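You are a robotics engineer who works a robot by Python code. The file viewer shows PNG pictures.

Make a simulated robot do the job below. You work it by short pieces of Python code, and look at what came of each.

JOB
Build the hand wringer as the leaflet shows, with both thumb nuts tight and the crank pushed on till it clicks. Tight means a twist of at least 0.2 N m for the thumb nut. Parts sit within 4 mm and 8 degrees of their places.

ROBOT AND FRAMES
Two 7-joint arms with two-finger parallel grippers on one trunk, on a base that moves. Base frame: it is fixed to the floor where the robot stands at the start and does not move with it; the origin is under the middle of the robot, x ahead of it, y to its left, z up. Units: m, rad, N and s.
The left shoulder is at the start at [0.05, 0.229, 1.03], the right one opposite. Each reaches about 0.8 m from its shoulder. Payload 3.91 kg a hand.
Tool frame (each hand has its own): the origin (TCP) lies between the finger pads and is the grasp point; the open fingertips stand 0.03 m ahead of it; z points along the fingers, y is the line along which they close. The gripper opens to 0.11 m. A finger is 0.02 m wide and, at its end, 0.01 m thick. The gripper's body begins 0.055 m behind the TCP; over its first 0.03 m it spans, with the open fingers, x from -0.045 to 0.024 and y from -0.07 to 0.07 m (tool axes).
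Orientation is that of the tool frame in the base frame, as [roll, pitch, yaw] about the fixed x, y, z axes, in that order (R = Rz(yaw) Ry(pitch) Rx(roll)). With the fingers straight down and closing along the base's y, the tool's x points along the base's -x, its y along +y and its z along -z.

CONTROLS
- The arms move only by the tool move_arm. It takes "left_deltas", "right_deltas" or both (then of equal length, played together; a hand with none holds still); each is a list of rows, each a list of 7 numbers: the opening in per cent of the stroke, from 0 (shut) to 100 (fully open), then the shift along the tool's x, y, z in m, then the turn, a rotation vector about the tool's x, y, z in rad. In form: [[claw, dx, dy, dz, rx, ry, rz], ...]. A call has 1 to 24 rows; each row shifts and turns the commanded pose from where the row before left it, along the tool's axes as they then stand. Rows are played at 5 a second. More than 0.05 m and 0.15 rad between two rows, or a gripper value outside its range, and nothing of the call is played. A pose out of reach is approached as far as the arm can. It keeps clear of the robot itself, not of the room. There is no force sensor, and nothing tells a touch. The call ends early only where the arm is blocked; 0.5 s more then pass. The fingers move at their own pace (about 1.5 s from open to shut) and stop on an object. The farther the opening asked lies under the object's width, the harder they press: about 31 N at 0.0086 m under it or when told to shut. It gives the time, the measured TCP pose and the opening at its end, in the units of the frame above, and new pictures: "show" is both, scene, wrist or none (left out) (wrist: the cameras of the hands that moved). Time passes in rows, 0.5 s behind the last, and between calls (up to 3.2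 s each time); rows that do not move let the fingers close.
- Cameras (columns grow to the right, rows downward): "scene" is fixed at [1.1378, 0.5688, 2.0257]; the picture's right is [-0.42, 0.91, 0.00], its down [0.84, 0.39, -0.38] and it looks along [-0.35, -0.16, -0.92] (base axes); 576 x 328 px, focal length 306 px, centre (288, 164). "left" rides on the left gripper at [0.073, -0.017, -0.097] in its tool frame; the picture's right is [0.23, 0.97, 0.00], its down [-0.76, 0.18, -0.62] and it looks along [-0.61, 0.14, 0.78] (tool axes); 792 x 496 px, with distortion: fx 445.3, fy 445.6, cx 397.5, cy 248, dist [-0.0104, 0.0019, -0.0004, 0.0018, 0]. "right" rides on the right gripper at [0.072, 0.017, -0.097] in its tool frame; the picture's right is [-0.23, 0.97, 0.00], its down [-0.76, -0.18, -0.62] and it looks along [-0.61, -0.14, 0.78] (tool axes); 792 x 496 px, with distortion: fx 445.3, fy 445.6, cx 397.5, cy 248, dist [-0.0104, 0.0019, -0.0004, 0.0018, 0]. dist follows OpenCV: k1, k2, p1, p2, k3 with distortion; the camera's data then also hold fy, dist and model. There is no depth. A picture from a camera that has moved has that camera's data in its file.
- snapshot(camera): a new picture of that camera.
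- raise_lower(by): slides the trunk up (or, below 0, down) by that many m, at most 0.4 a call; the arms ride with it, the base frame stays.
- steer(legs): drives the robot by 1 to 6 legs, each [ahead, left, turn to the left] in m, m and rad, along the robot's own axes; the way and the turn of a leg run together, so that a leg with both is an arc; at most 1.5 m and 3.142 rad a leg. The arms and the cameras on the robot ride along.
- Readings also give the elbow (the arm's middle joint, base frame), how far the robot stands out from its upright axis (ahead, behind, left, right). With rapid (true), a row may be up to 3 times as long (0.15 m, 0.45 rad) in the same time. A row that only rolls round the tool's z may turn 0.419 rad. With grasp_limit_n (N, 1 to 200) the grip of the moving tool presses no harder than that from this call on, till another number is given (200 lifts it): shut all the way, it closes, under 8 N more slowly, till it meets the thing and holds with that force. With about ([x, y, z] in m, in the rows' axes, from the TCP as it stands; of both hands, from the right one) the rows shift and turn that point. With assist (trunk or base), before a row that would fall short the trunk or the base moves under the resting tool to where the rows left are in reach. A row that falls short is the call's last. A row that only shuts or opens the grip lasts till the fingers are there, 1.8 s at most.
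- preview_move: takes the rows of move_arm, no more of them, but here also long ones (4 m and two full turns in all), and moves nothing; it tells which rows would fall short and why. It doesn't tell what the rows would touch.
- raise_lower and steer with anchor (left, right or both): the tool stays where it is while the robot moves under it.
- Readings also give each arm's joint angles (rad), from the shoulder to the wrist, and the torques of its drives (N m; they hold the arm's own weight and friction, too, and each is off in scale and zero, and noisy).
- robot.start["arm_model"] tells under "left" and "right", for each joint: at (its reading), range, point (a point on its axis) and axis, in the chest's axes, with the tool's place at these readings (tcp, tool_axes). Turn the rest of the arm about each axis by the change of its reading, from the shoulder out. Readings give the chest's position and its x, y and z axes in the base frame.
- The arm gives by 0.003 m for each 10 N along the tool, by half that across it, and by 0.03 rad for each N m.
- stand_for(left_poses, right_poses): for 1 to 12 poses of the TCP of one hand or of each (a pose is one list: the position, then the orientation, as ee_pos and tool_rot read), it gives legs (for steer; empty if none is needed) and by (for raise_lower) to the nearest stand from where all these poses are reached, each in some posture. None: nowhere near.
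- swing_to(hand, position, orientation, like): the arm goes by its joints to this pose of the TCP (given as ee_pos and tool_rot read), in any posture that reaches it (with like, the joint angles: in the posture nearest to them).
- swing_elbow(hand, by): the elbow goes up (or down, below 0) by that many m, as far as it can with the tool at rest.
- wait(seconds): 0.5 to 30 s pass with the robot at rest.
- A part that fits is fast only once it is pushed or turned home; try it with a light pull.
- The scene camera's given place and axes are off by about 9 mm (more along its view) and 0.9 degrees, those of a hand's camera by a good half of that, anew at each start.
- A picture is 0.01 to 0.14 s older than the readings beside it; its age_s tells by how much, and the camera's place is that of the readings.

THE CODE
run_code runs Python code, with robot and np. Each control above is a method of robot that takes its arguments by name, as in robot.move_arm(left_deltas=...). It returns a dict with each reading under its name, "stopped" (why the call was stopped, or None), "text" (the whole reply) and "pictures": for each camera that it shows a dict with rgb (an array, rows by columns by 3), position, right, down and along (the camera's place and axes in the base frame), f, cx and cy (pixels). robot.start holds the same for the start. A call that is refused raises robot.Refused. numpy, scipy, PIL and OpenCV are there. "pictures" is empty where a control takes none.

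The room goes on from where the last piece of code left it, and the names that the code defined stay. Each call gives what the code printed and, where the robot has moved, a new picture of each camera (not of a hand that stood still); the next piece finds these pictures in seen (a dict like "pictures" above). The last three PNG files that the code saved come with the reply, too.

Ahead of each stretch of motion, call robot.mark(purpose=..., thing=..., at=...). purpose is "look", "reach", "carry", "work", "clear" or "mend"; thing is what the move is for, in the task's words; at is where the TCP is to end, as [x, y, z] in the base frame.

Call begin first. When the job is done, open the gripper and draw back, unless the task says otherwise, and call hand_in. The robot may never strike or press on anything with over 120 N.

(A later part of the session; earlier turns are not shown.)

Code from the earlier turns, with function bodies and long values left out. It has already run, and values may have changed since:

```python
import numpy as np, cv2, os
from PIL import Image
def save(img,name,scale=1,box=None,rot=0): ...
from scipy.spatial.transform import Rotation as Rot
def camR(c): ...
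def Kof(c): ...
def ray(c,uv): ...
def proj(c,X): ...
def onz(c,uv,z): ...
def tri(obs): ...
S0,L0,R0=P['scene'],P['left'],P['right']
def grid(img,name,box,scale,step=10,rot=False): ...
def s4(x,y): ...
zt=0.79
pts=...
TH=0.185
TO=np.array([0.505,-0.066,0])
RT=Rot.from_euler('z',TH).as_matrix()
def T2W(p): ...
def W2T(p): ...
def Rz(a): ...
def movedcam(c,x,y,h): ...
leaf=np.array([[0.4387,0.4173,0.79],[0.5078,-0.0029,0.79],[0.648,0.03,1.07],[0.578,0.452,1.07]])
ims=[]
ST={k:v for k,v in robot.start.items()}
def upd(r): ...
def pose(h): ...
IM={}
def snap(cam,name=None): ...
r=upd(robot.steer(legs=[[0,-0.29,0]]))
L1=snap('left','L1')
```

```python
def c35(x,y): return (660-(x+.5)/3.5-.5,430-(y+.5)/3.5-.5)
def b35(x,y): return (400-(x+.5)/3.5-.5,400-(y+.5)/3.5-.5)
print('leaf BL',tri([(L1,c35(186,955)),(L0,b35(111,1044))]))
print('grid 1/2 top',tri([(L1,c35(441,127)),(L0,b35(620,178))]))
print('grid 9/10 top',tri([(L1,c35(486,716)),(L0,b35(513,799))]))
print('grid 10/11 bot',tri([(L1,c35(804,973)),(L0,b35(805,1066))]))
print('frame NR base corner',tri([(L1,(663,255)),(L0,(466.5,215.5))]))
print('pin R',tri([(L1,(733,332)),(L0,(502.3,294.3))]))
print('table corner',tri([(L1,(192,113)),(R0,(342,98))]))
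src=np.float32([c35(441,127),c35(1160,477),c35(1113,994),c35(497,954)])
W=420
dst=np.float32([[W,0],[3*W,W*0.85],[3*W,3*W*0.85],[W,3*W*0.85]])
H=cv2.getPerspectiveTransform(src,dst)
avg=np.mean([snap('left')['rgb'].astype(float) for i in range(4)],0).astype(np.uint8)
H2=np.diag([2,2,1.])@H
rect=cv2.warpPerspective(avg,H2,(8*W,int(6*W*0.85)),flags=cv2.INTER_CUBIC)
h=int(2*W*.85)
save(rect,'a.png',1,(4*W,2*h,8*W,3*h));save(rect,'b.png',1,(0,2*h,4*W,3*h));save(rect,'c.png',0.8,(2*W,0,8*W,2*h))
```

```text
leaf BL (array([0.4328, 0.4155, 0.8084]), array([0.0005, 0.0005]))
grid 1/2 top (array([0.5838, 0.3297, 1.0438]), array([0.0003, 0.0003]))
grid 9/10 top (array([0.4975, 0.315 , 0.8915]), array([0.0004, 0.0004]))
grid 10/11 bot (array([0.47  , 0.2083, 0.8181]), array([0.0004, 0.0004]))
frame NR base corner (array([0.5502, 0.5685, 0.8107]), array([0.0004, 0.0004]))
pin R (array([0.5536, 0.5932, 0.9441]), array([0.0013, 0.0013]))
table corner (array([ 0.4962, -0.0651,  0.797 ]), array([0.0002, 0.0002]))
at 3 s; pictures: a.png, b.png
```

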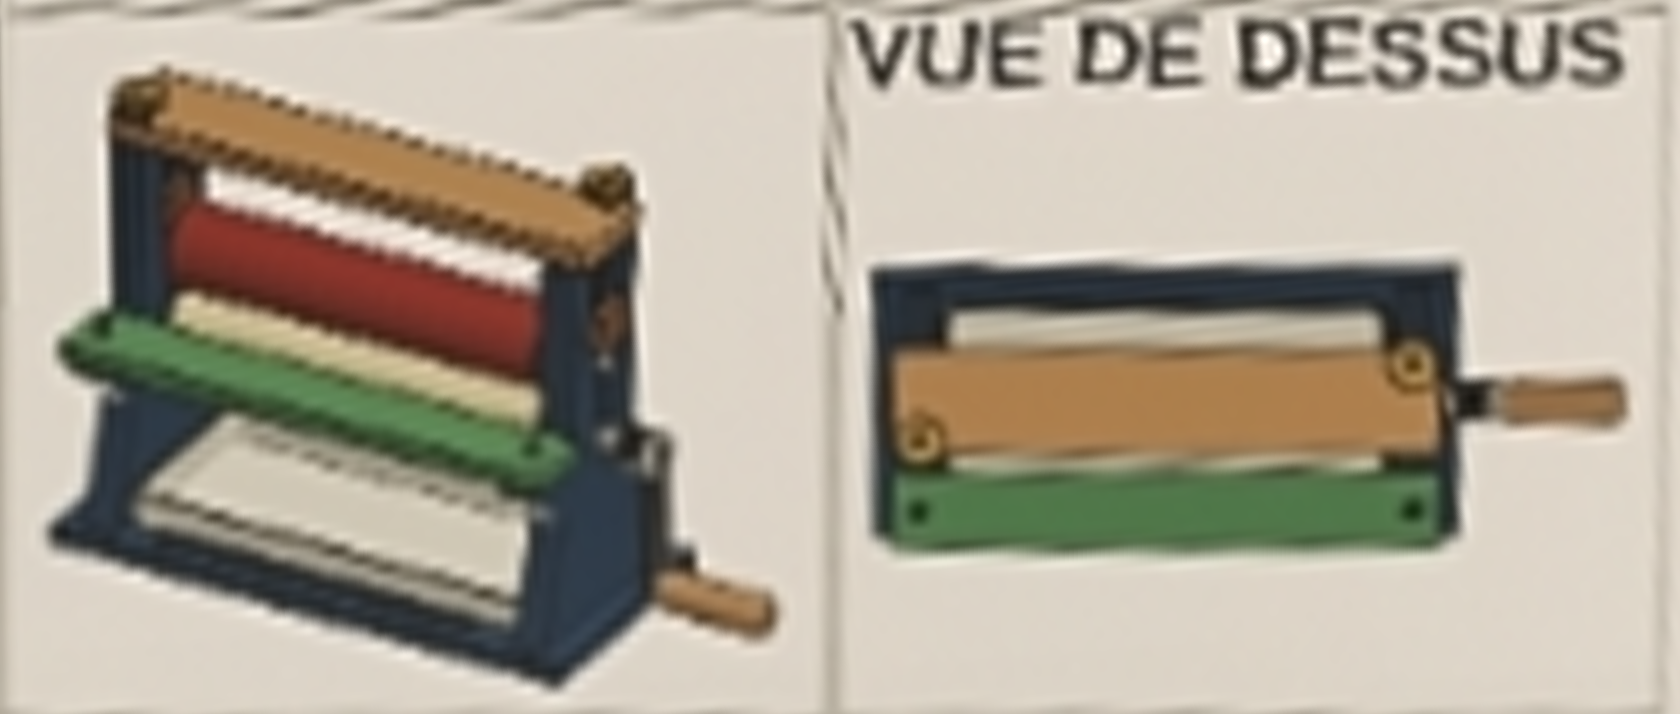

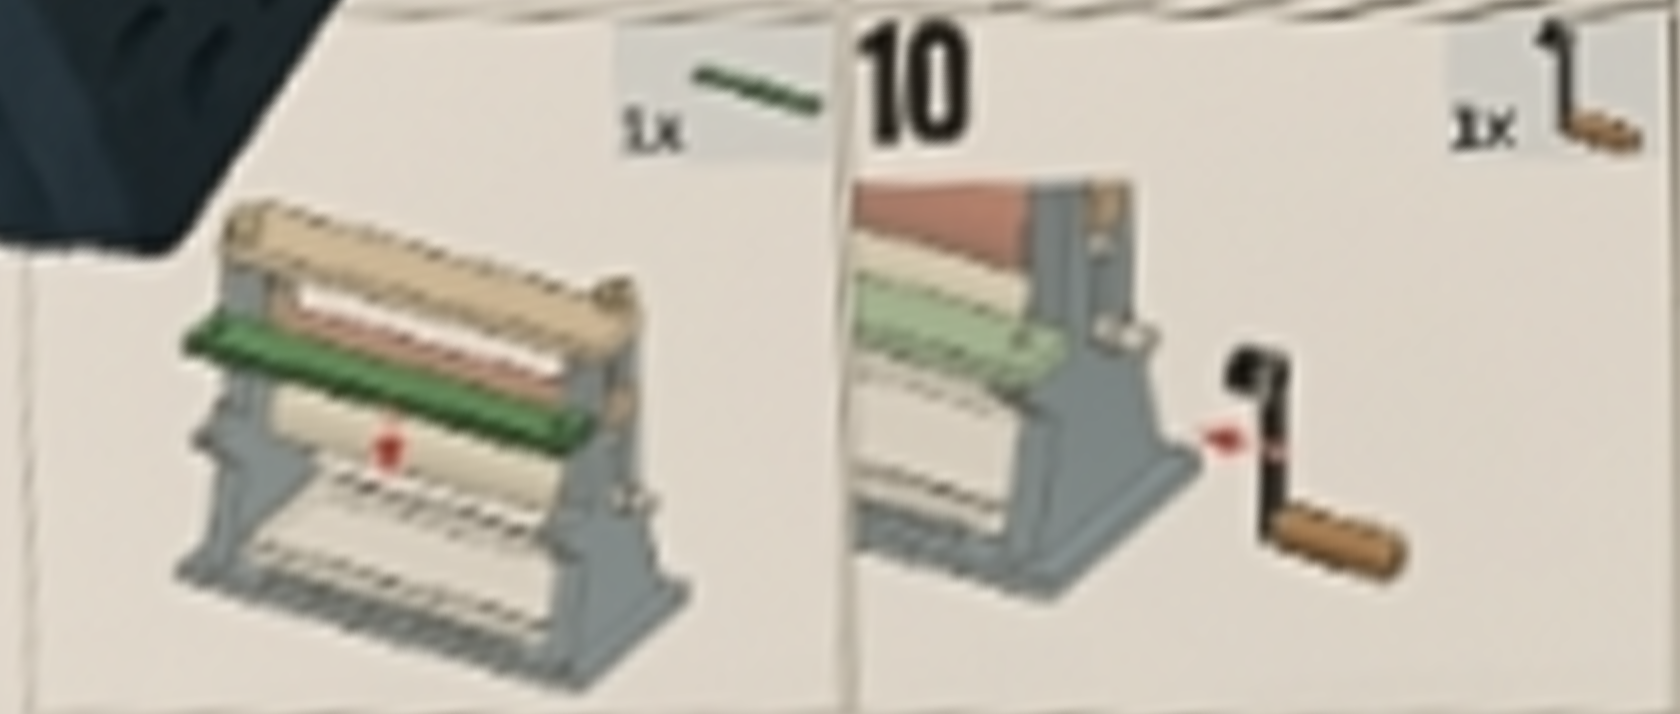

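```python
AM=robot.start['arm_model']
def fk(h,q,full=False):
    m=AM[h];R=np.eye(3);t=np.zeros(3);pts=[];axs=[]
    for i in range(7):
        a=np.array(m['axis'][i],float);a/=np.linalg.norm(a);p=np.array(m['point'][i],float)
        pts.append(R@p+t);axs.append(R@a)
        Ri=Rot.from_rotvec(a*(q[i]-m['at'][i])).as_matrix()
        t=t+R@(p-Ri@p);R=R@Ri
    A=np.array(m['tool_axes'],float).T
    u,_,vt=np.linalg.svd(A);A=u@vt
    P_=R@np.array(m['tcp'])+t;Rt=R@A
    return (P_,Rt,np.array(pts),np.array(axs)) if full else (P_,Rt)
for h in('left','right'):
    for q in([0,0,0,0.035,0,0,0],[np.pi/2,0,0,0.035,0,0,0],[0,0,0,np.pi/2,0,0,0]):
        p,R,pts,ax=fk(h,q,True);print(h,q,p,'elbow',pts[3],'wrist',pts[5],np.linalg.norm(pts[5]-pts[1]));print(R.T.round(2).tolist())
def Rdown(yaw,tilt=0,roll=0):
    # tool pointing down, 'looking' direction yaw (base frame); tilt>0: fingers lean forward
    return Rz(yaw)@Rot.from_euler('y',-tilt).as_matrix()@Rot.from_euler('x',roll).as_matrix()@np.diag([-1.,1,-1])
def rpy(R): return list(Rot.from_matrix(R).as_euler('xyz'))
for p in([0.3,0.1,0.82],[0.2,0.6,0.82],[0.35,0.8,0.82],[0.42,0.8,0.82],[0.1,0.0,0.82],[0.25,0.25,0.82]):
    r=robot.stand_for(left_poses=[list(T2W(p))+rpy(Rdown(TH))]);print(p,r['text'].replace('\n',' '))
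print(robot.preview_move(left_deltas=[[100,0,0,0.1,0,0,0]])['text'])
```

```text
left [0, 0, 0, 0.035, 0, 0, 0] [ 0.0671  0.2291 -0.8004] elbow [ 0.07   0.229 -0.31 ] wrist [ 0.0605  0.2291 -0.6105] 0.6106030012256564
[[-1.0, 0.0, -0.04], [0.0, 1.0, 0.0], [0.04, 0.0, -1.0]]
left [1.5707963267948966, 0, 0, 0.035, 0, 0, 0] [0.8504 0.2291 0.0171] elbow [0.36  0.229 0.02 ] wrist [0.6605 0.2291 0.0105] 0.6106030012256564
[[0.04, 0.0, -1.0], [-0.0, 1.0, 0.0], [1.0, 0.0, 0.04]]
left [0, 0, 0, 1.5707963267948966, 0, 0, 0] [ 0.56    0.2291 -0.3301] elbow [ 0.07   0.229 -0.31 ] wrist [ 0.37    0.2291 -0.33  ] 0.45973056458197986
[[0.0, 0.0, -1.0], [0.0, 1.0, 0.0], [1.0, -0.0, 0.0]]
right [0, 0, 0, 0.035, 0, 0, 0] [ 0.0671 -0.2292 -0.8003] elbow [ 0.07   -0.229  -0.3099] wrist [ 0.0604 -0.2291 -0.6105] 0.6105400986614801
[[-1.0, -0.0, -0.04], [-0.0, 1.0, -0.0], [0.04, -0.0, -1.0]]
right [1.5707963267948966, 0, 0, 0.035, 0, 0, 0] [ 0.8503 -0.2292  0.0171] elbow [ 0.3599 -0.229   0.02  ] wrist [ 0.6605 -0.2291  0.0104] 0.6105400986614798
[[0.04, -0.0, -1.0], [0.0, 1.0, -0.0], [1.0, -0.0, 0.04]]
right [0, 0, 0, 1.5707963267948966, 0, 0, 0] [ 0.56   -0.2292 -0.33  ] elbow [ 0.07   -0.229  -0.3099] wrist [ 0.37   -0.2291 -0.33  ] 0.4596592107821845
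[[0.0, -0.0, -1.0], [0.0, 1.0, -0.0], [1.0, -0.0, 0.0]]
[0.3, 0.1, 0.82] legs: [[0.3, -0.075, 0.0]] by: 0.0
[0.2, 0.6, 0.82] legs: [[0.15, 0.375, 0.0]] by: 0.0
[0.35, 0.8, 0.82] legs: [[0.075, 0.75, 0.0], [0.0, 0.0, -0.524]] by: 0.0
[0.42, 0.8, 0.82] legs: [[0.075, 0.9, 0.0], [0.0, 0.0, -1.047]] by: 0.0
[0.1, 0.0, 0.82] legs: [[0.075, 0.0, 0.0]] by: 0.0
[0.25, 0.25, 0.82] legs: [[0.225, 0.075, 0.0]] by: 0.0
every row is in reach
at 3 s; pictures: scene
```

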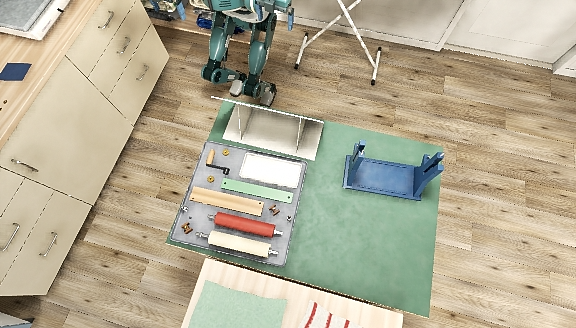

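```python
R1=snap('right','R1')
grid(R1['rgb'],'a.png',(560,0,792,300),4,20)
im=np.vstack([grid(L1['rgb'],None,(170,90,470,170),4,20),grid(L1['rgb'],None,(492,110,792,190),4,20),grid(L0['rgb'],None,(492,60,792,140),4,20),grid(L0['rgb'],None,(0,40,300,120),4,20)])
Image.fromarray(im).save('b.png')
```

```text
at 3 s; pictures: a.png, b.png
```

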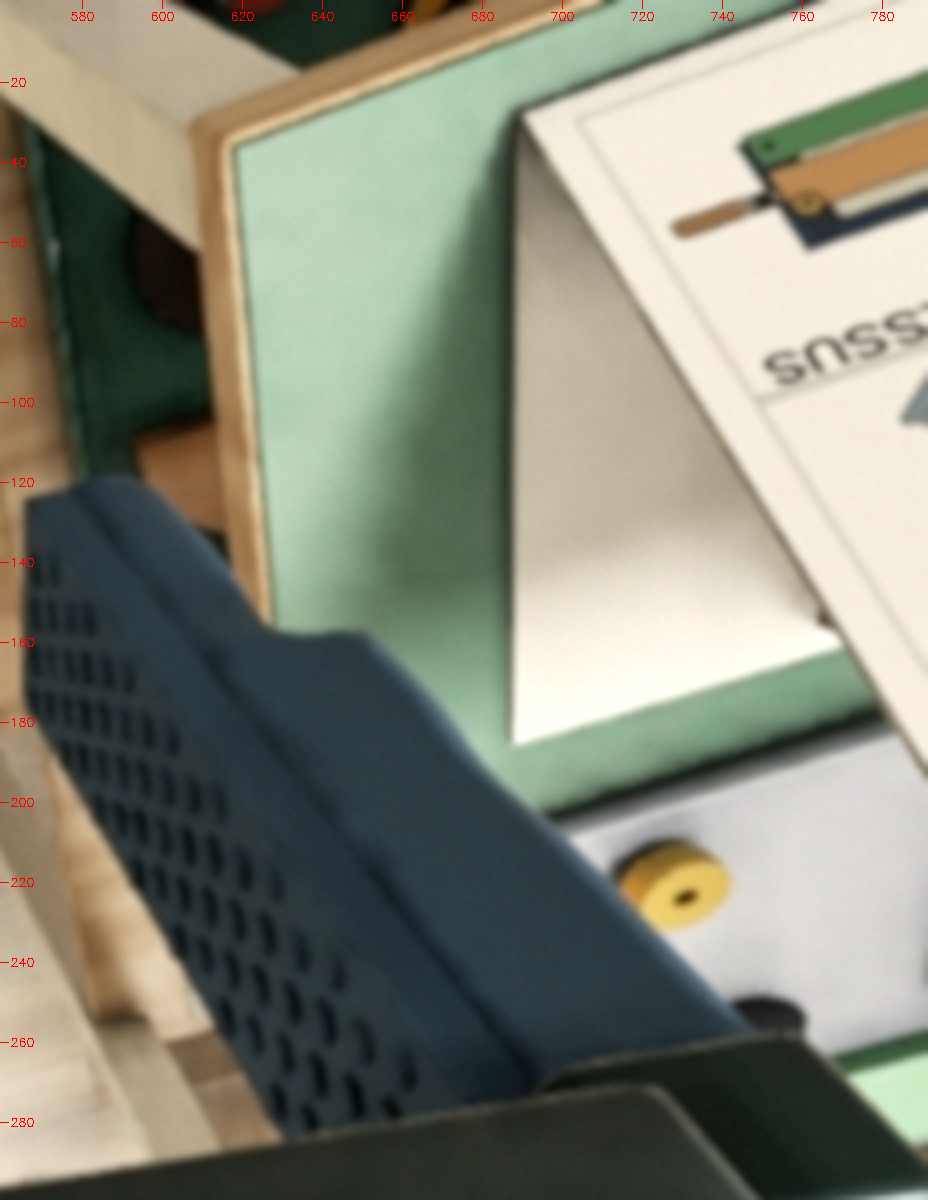

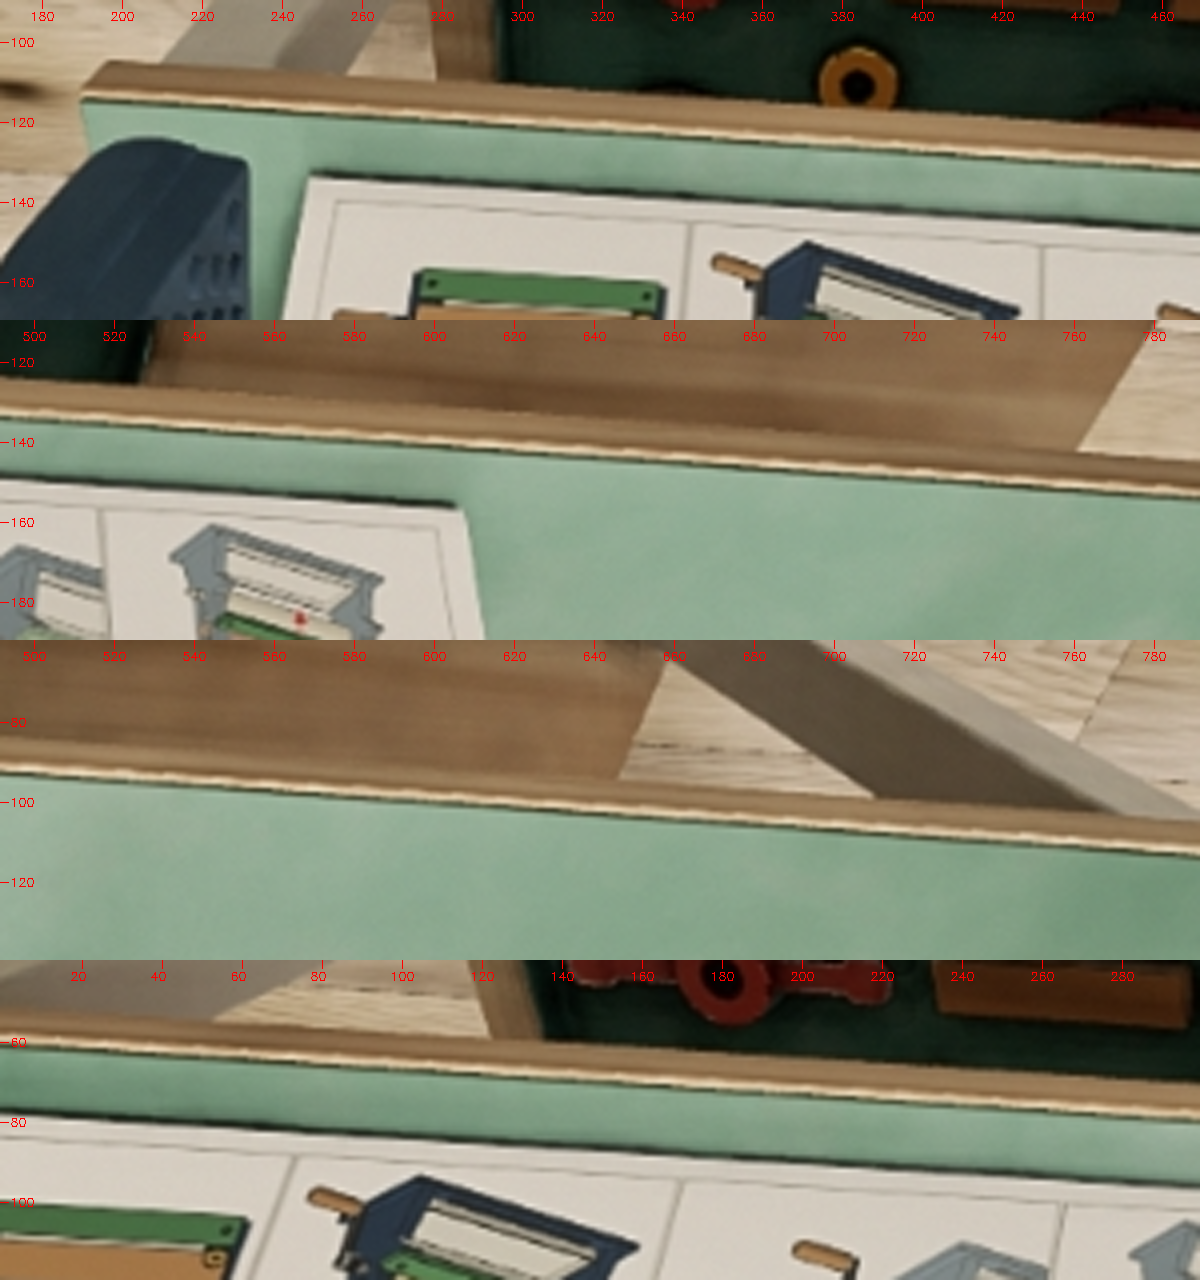

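```python
zt=0.80
a=onz(L1,(189.5,114.3),zt);b=onz(L1,(791,153.5),zt);c=onz(L0,(791,113.3),zt);d=onz(L0,(0,60.7),zt)
e=onz(R1,(617.5,36.3),zt);f=onz(R1,(627.5,155),zt)
print(a,b,c,d,e,f)
print(np.arctan2(-(c-a)[0],(c-a)[1]),np.arctan2((f-e)[1],(f-e)[0]))
print(tri([(R1,(617.5,36.3)),(R0,(341.5,99))]),tri([(L1,(189.5,114.3)),(R1,(617.5,36.3))]))
print('stand corner',onz(R1,(687.5,186),0.803),onz(S0,(222,138),0.803))
print('nut1',onz(R1,(730.7,223.7),0.82),onz(S0,(225,151.5),0.82))
for k,v in {'tab NR':(222.5,101),'tab NL':(442.5,147),'tab FL':(428.7,317),'tab FR':(165,243)}.items(): print(k,onz(S0,v,zt))
```

```text
[ 0.497  -0.0666  0.8   ] [0.3813 0.6354 0.8   ] [0.3393 0.8849 0.8   ] [0.4806 0.0275 0.8   ] [ 0.495  -0.0762  0.8   ] [ 0.6282 -0.0559  0.8   ]
0.16426449735276918 0.15095005910281858
(array([ 0.5013, -0.0691,  0.7821]), array([0.0004, 0.0004])) (array([ 0.5007, -0.0711,  0.7887]), array([0.0019, 0.0019]))
stand corner [0.6845 0.0158 0.803 ] [0.6878 0.0374 0.803 ]
nut1 [0.7399 0.0659 0.82  ] [0.746  0.0889 0.82  ]
tab NR [ 0.514  -0.0582  0.8   ]
tab NL [0.3184 0.9464 0.8   ]
tab FL [1.0075 1.0648 0.8   ]
tab FR [1.1827 0.0598 0.8   ]
at 3 s; pictures: none, as the robot has not moved
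```

```python
TH=0.165; TO=np.array([0.497,-0.071,0]);RT=Rz(TH)
def base(): return np.array(ST['robot x, y, heading'],float)
def stT(x,y,h): 
    p=T2W([x,y,0]);return np.array([p[0],p[1],h+TH])
def twist(a,b):
    d=Rz(-a[2])[:2,:2]@(b[:2]-a[:2]);th=b[2]-a[2]
    if abs(th)<1e-6: return [float(d[0]),float(d[1]),0.0]
    V=np.array([[np.sin(th),-(1-np.cos(th))],[1-np.cos(th),np.sin(th)]])/th
    v=np.linalg.solve(V,d);return [float(v[0]),float(v[1]),float(th)]
def along(a,tw,s):
    th=tw[2]*s
    V=np.eye(2) if abs(th)<1e-9 else np.array([[np.sin(th),-(1-np.cos(th))],[1-np.cos(th),np.sin(th)]])/th
    d=Rz(a[2])[:2,:2]@V@np.array(tw[:2])*s
    return np.array([a[0]+d[0],a[1]+d[1],a[2]+th])
def clear(p):
    q=W2T([p[0],p[1],0]);dx=max(-q[0],0,q[0]-0.70);dy=max(-q[1],0,q[1]-1.03);return np.hypot(dx,dy),q[1]+0.86
def plan_legs(ways,a=None):
    a=base() if a is None else a;legs=[]
    for b in ways:
        tw=twist(a,b);cl=np.array([clear(along(a,tw,s)) for s in np.linspace(0,1,30)])
        print('leg',np.round(tw,3),'clear table/cab',cl.min(0).round(3));legs.append(tw);a=b
    return legs
PICK=stT(0.55,-0.335,np.pi/2)
mid=stT(-0.12,-0.39,0.75)
legs=plan_legs([mid,PICK])
robot.mark(purpose='reach',thing='parts tray',at=[0.85,0.05,1.19])
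r=upd(robot.steer(legs=legs[:1]));print(base(),mid)
```

```text
leg [ 0.324 -0.378  0.913] clear table/cab [0.408 0.47 ]
leg [ 0.327 -0.609  0.821] clear table/cab [0.335 0.425]
[ 0.4489 -0.4733  0.914 ] [ 0.4427 -0.4754  0.915 ]
at 7 s; pictures: scene, right, left
```

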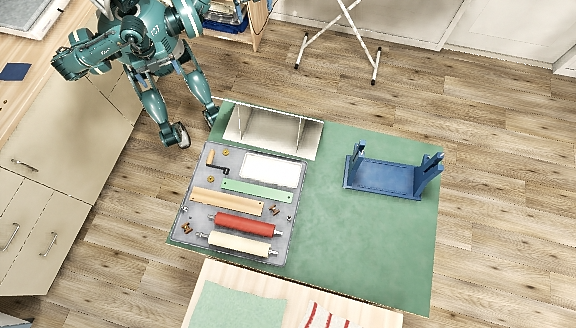

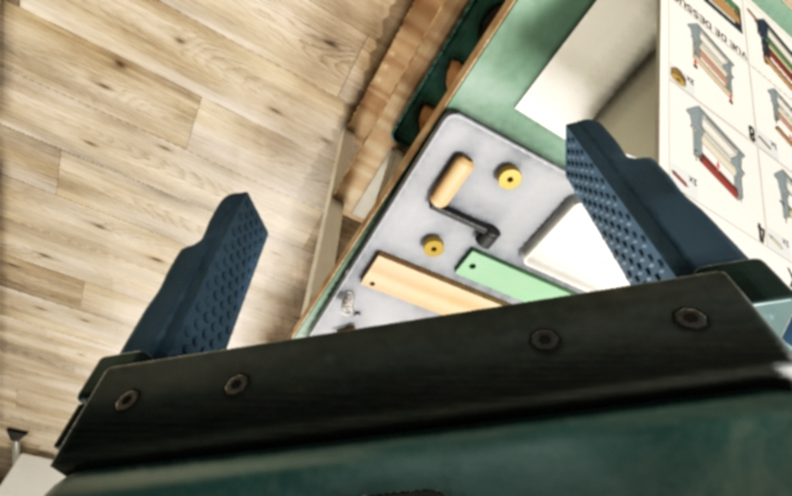

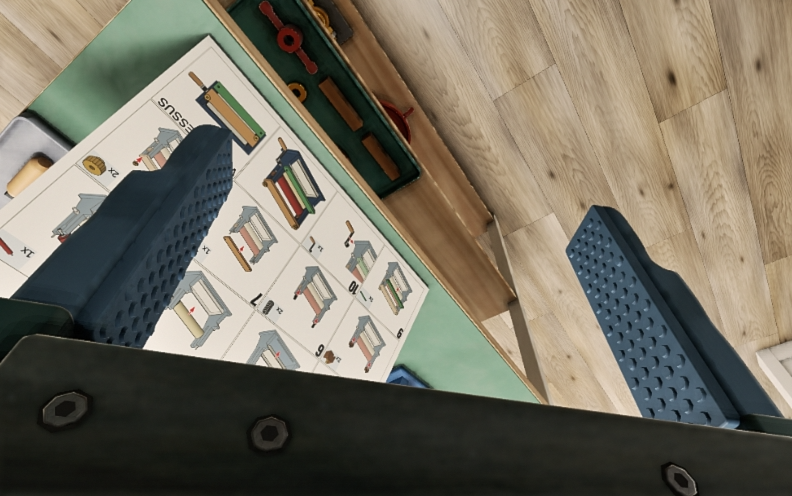

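```python
L2=snap('left','L2');R2=snap('right','R2')
PICK=stT(0.53,-0.335,np.pi/2)
legs=plan_legs([PICK])
r=upd(robot.steer(legs=legs));print(r['text']);print(W2T([*base()[:2],0]),base()[2]-TH)
L3=snap('left','L3');R3=snap('right','R3');S3=snap('scene','S3')
```

```text
leg [ 0.315 -0.585  0.822] clear table/cab [0.335 0.428]
clock: 12.5
left_ee_pos: [0.5994, -0.0628, 1.1921]
left_tool_rot: [3.142, 0.001, -1.397]
left_finger_gap: 0.1099
left_joint angles: [0.037, 2.299, 0.41, 1.428, 2.309, -2.005, 0.175]
left_joint torques: [4.82, 8.23, 4.28, -2.88, 0.05, 0.14, 0.01]
left_elbow: [0.6148, -0.3301, 1.243]
right_ee_pos: [0.9901, 0.0965, 1.1648]
right_tool_rot: [-3.141, 0.001, -1.4]
right_finger_gap: 0.1099
right_joint angles: [2.211, 0.056, -1.417, 1.065, 2.086, -2.011, 1.176]
right_joint torques: [11.98, 3.64, 3.79, -1.82, 0.03, -0.05, 0.02]
right_elbow: [1.2436, 0.0174, 1.217]
trunk travel left (down, up): [-0.25, 0.253]
robot x, y, heading: [1.0775, -0.3129, 1.739]
stands out: [0.461, 0.295, 0.524, 0.295]
chest position: [1.0735, -0.3122, 1.0295]
chest axes: [[-0.1698, 0.9855, 0.0002], [-0.9855, -0.1698, 0.0003], [0.0003, -0.0001, 1.0]]
[ 0.5329 -0.334   0.    ] 1.574
at 13 s; pictures: scene, right, left
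```

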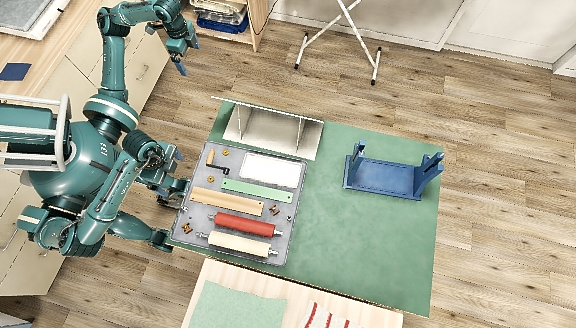

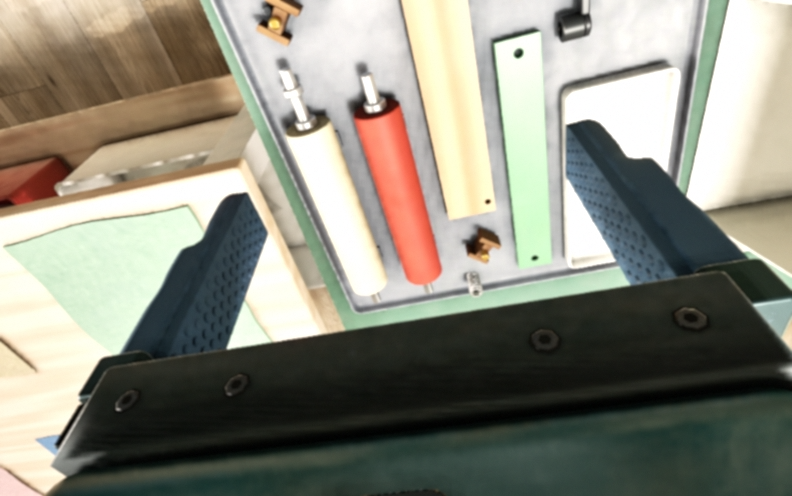

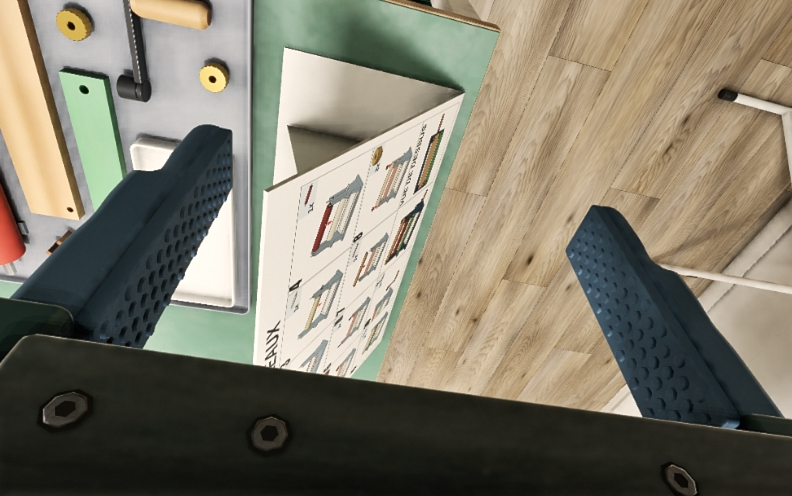

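```python
grid(R3['rgb'],'a.png',(240,0,560,320),4.5,20)
grid(R3['rgb'],'b.png',(480,0,792,320),4.5,20)
grid(L3['rgb'],'c.png',(0,0,320,330),4.5,20)
```

```text
at 13 s; pictures: a.png, b.png, c.png
```

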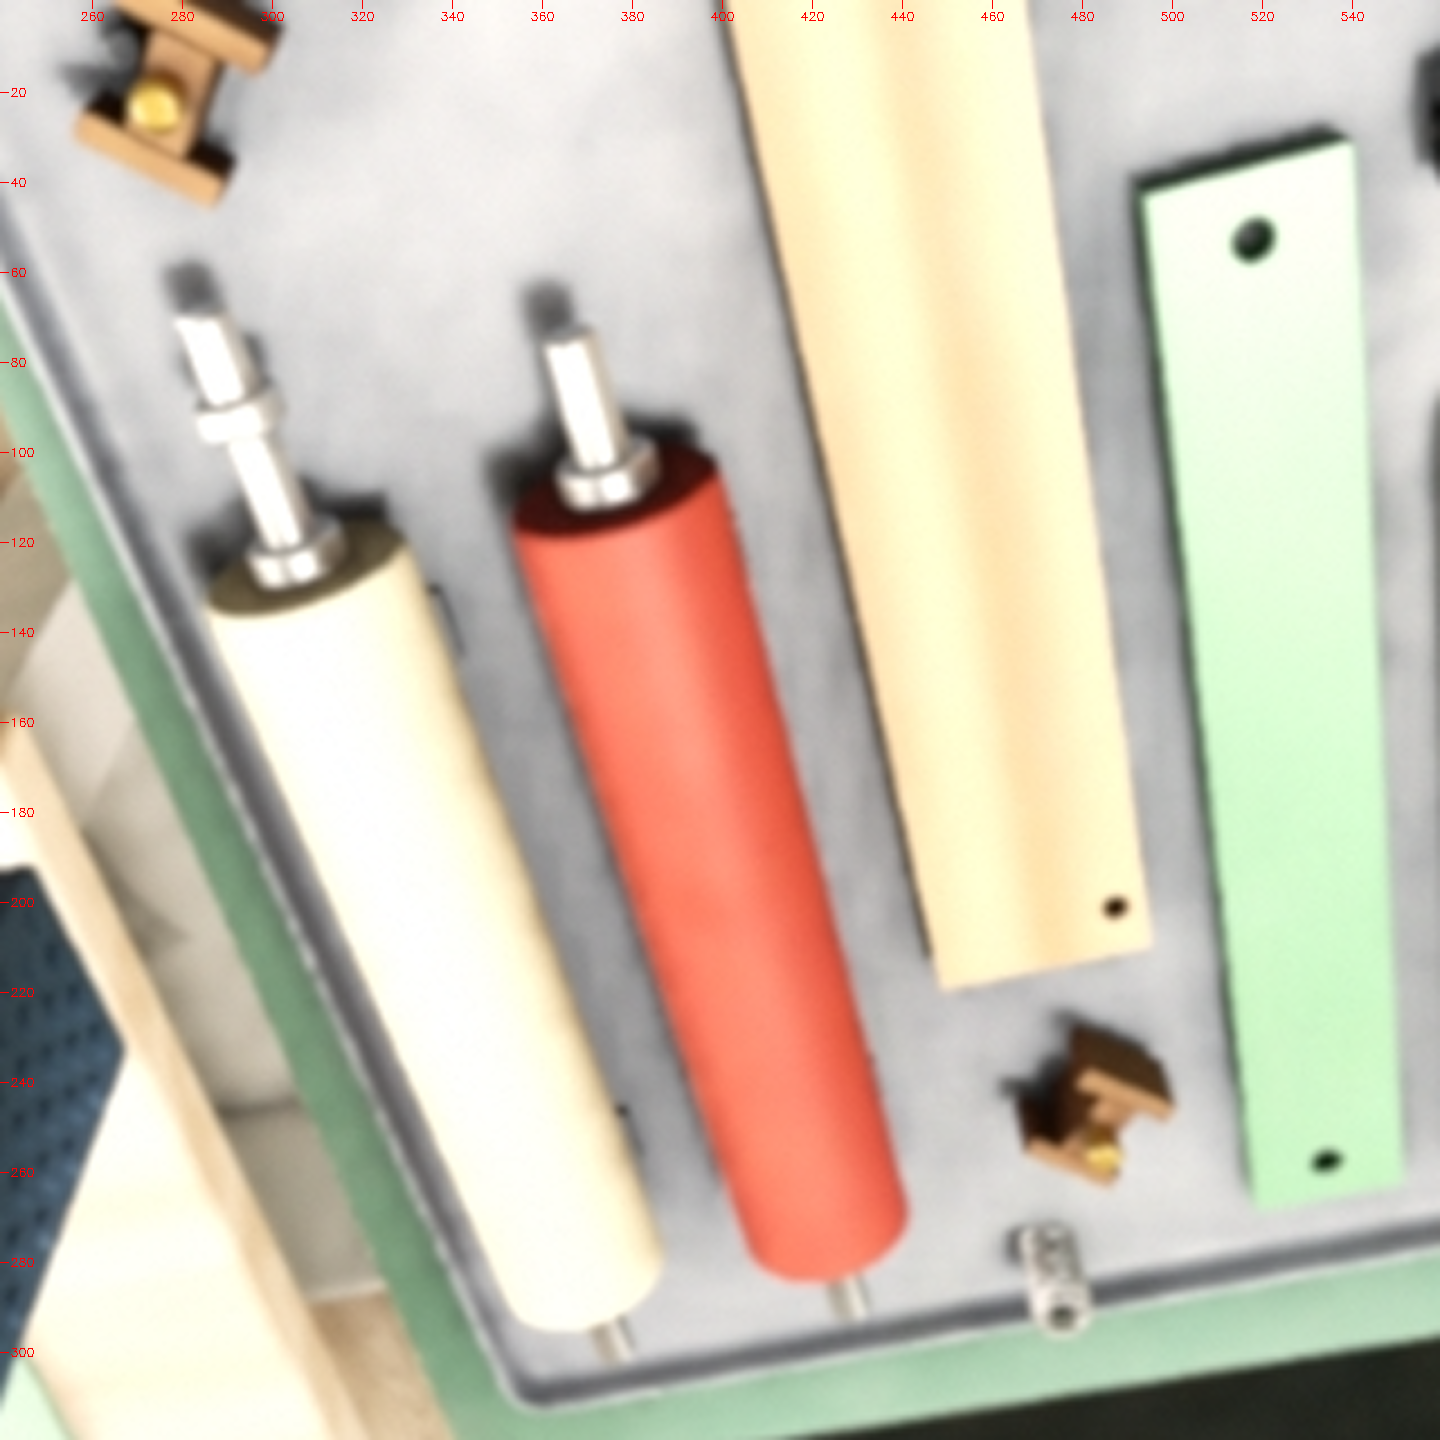

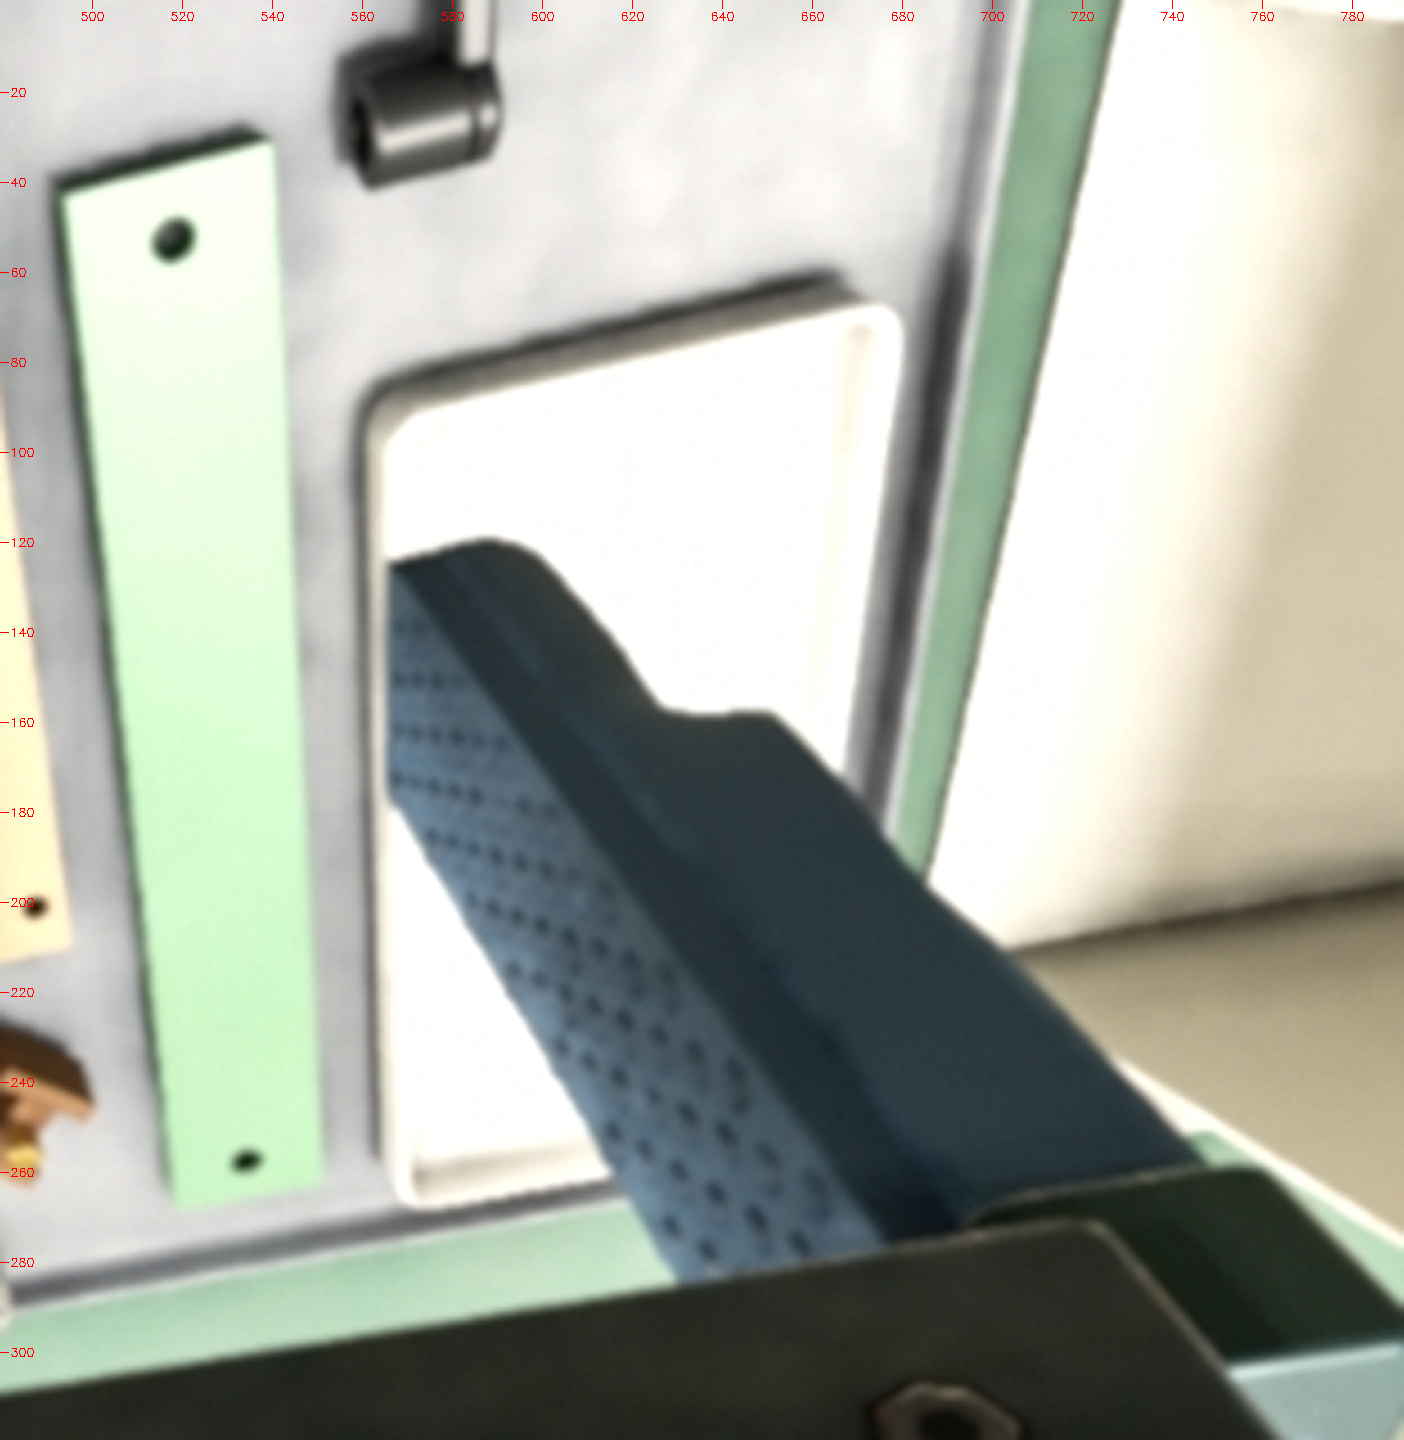

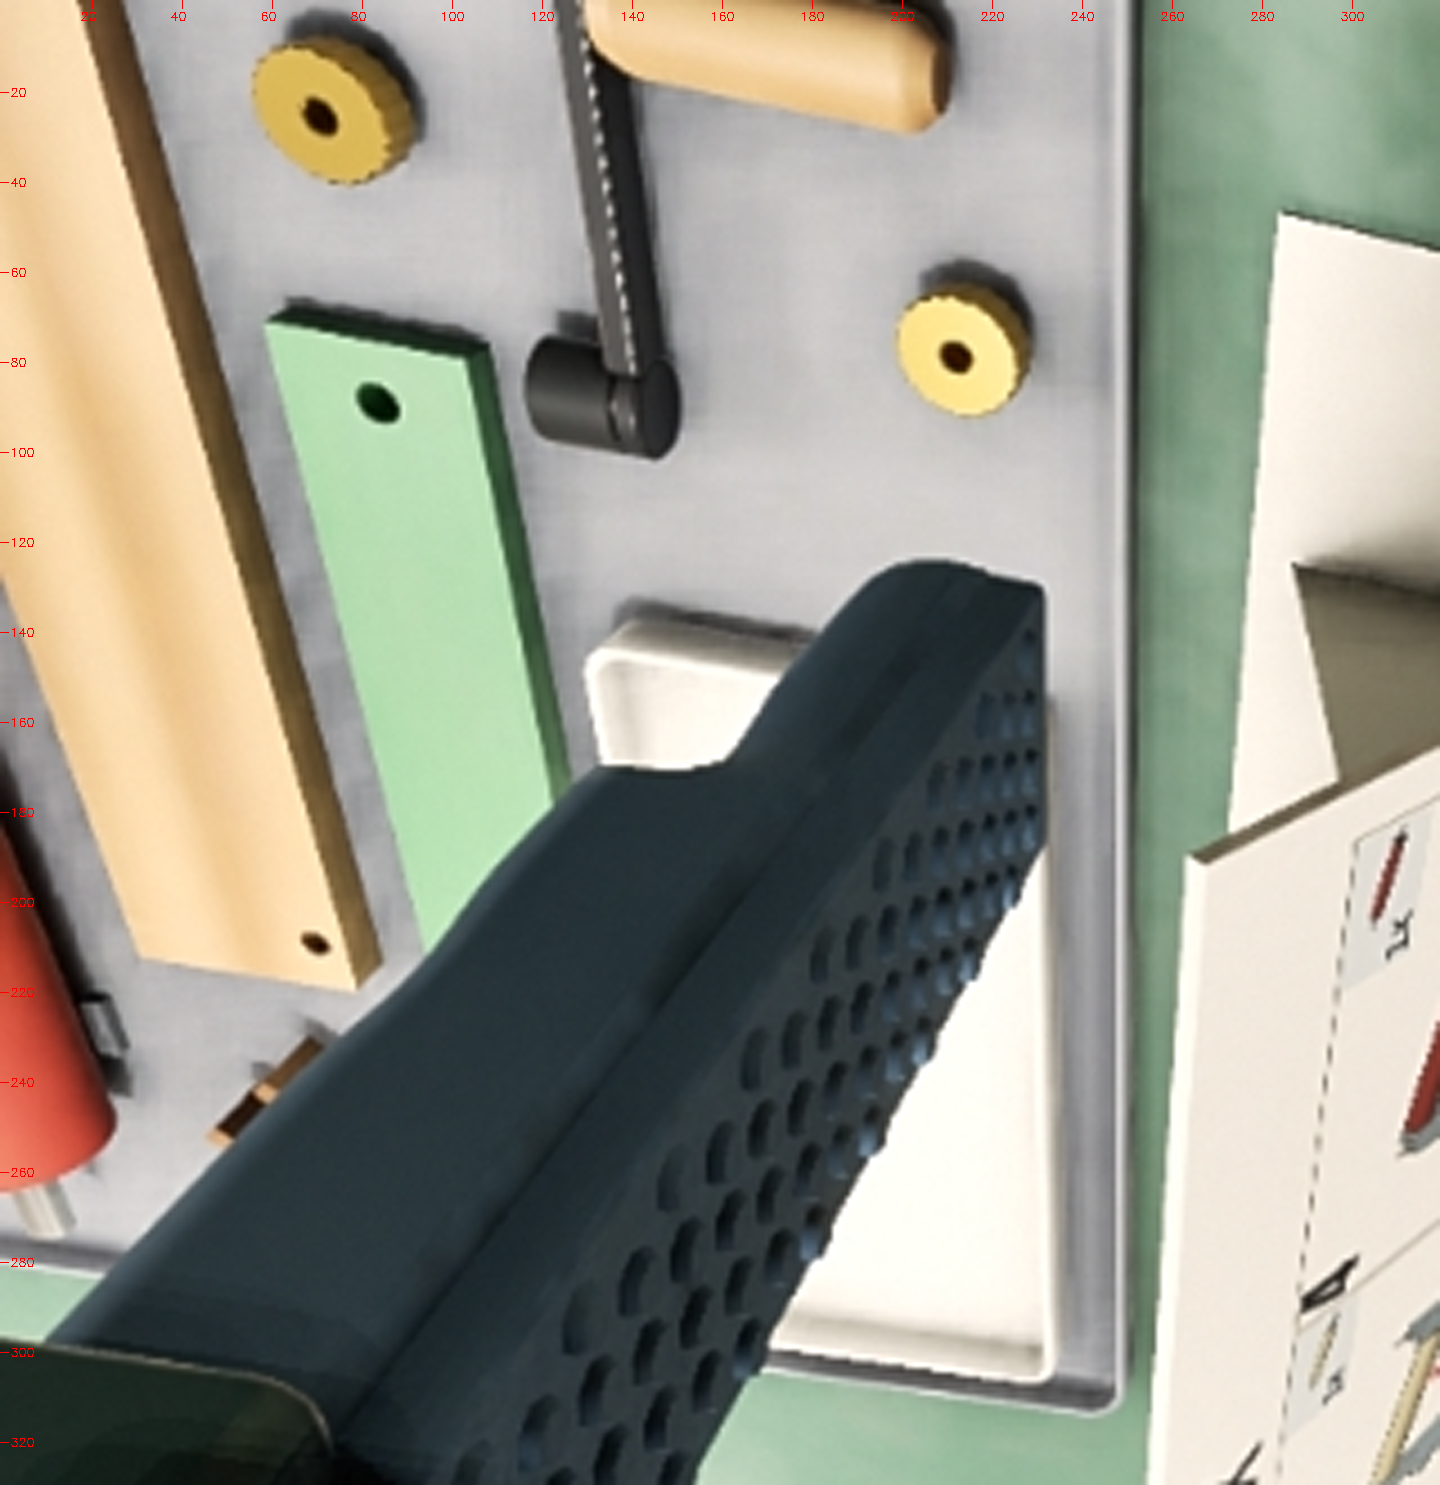

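```python
grid(R2['rgb'],'a.png',(320,80,640,350),4.5,20)
grid(L3['rgb'],'b.png',(250,0,530,280),4.5,20)
grid(L2['rgb'],'c.png',(140,0,460,340),4,20)
```

```text
at 13 s; pictures: a.png, b.png, c.png
```

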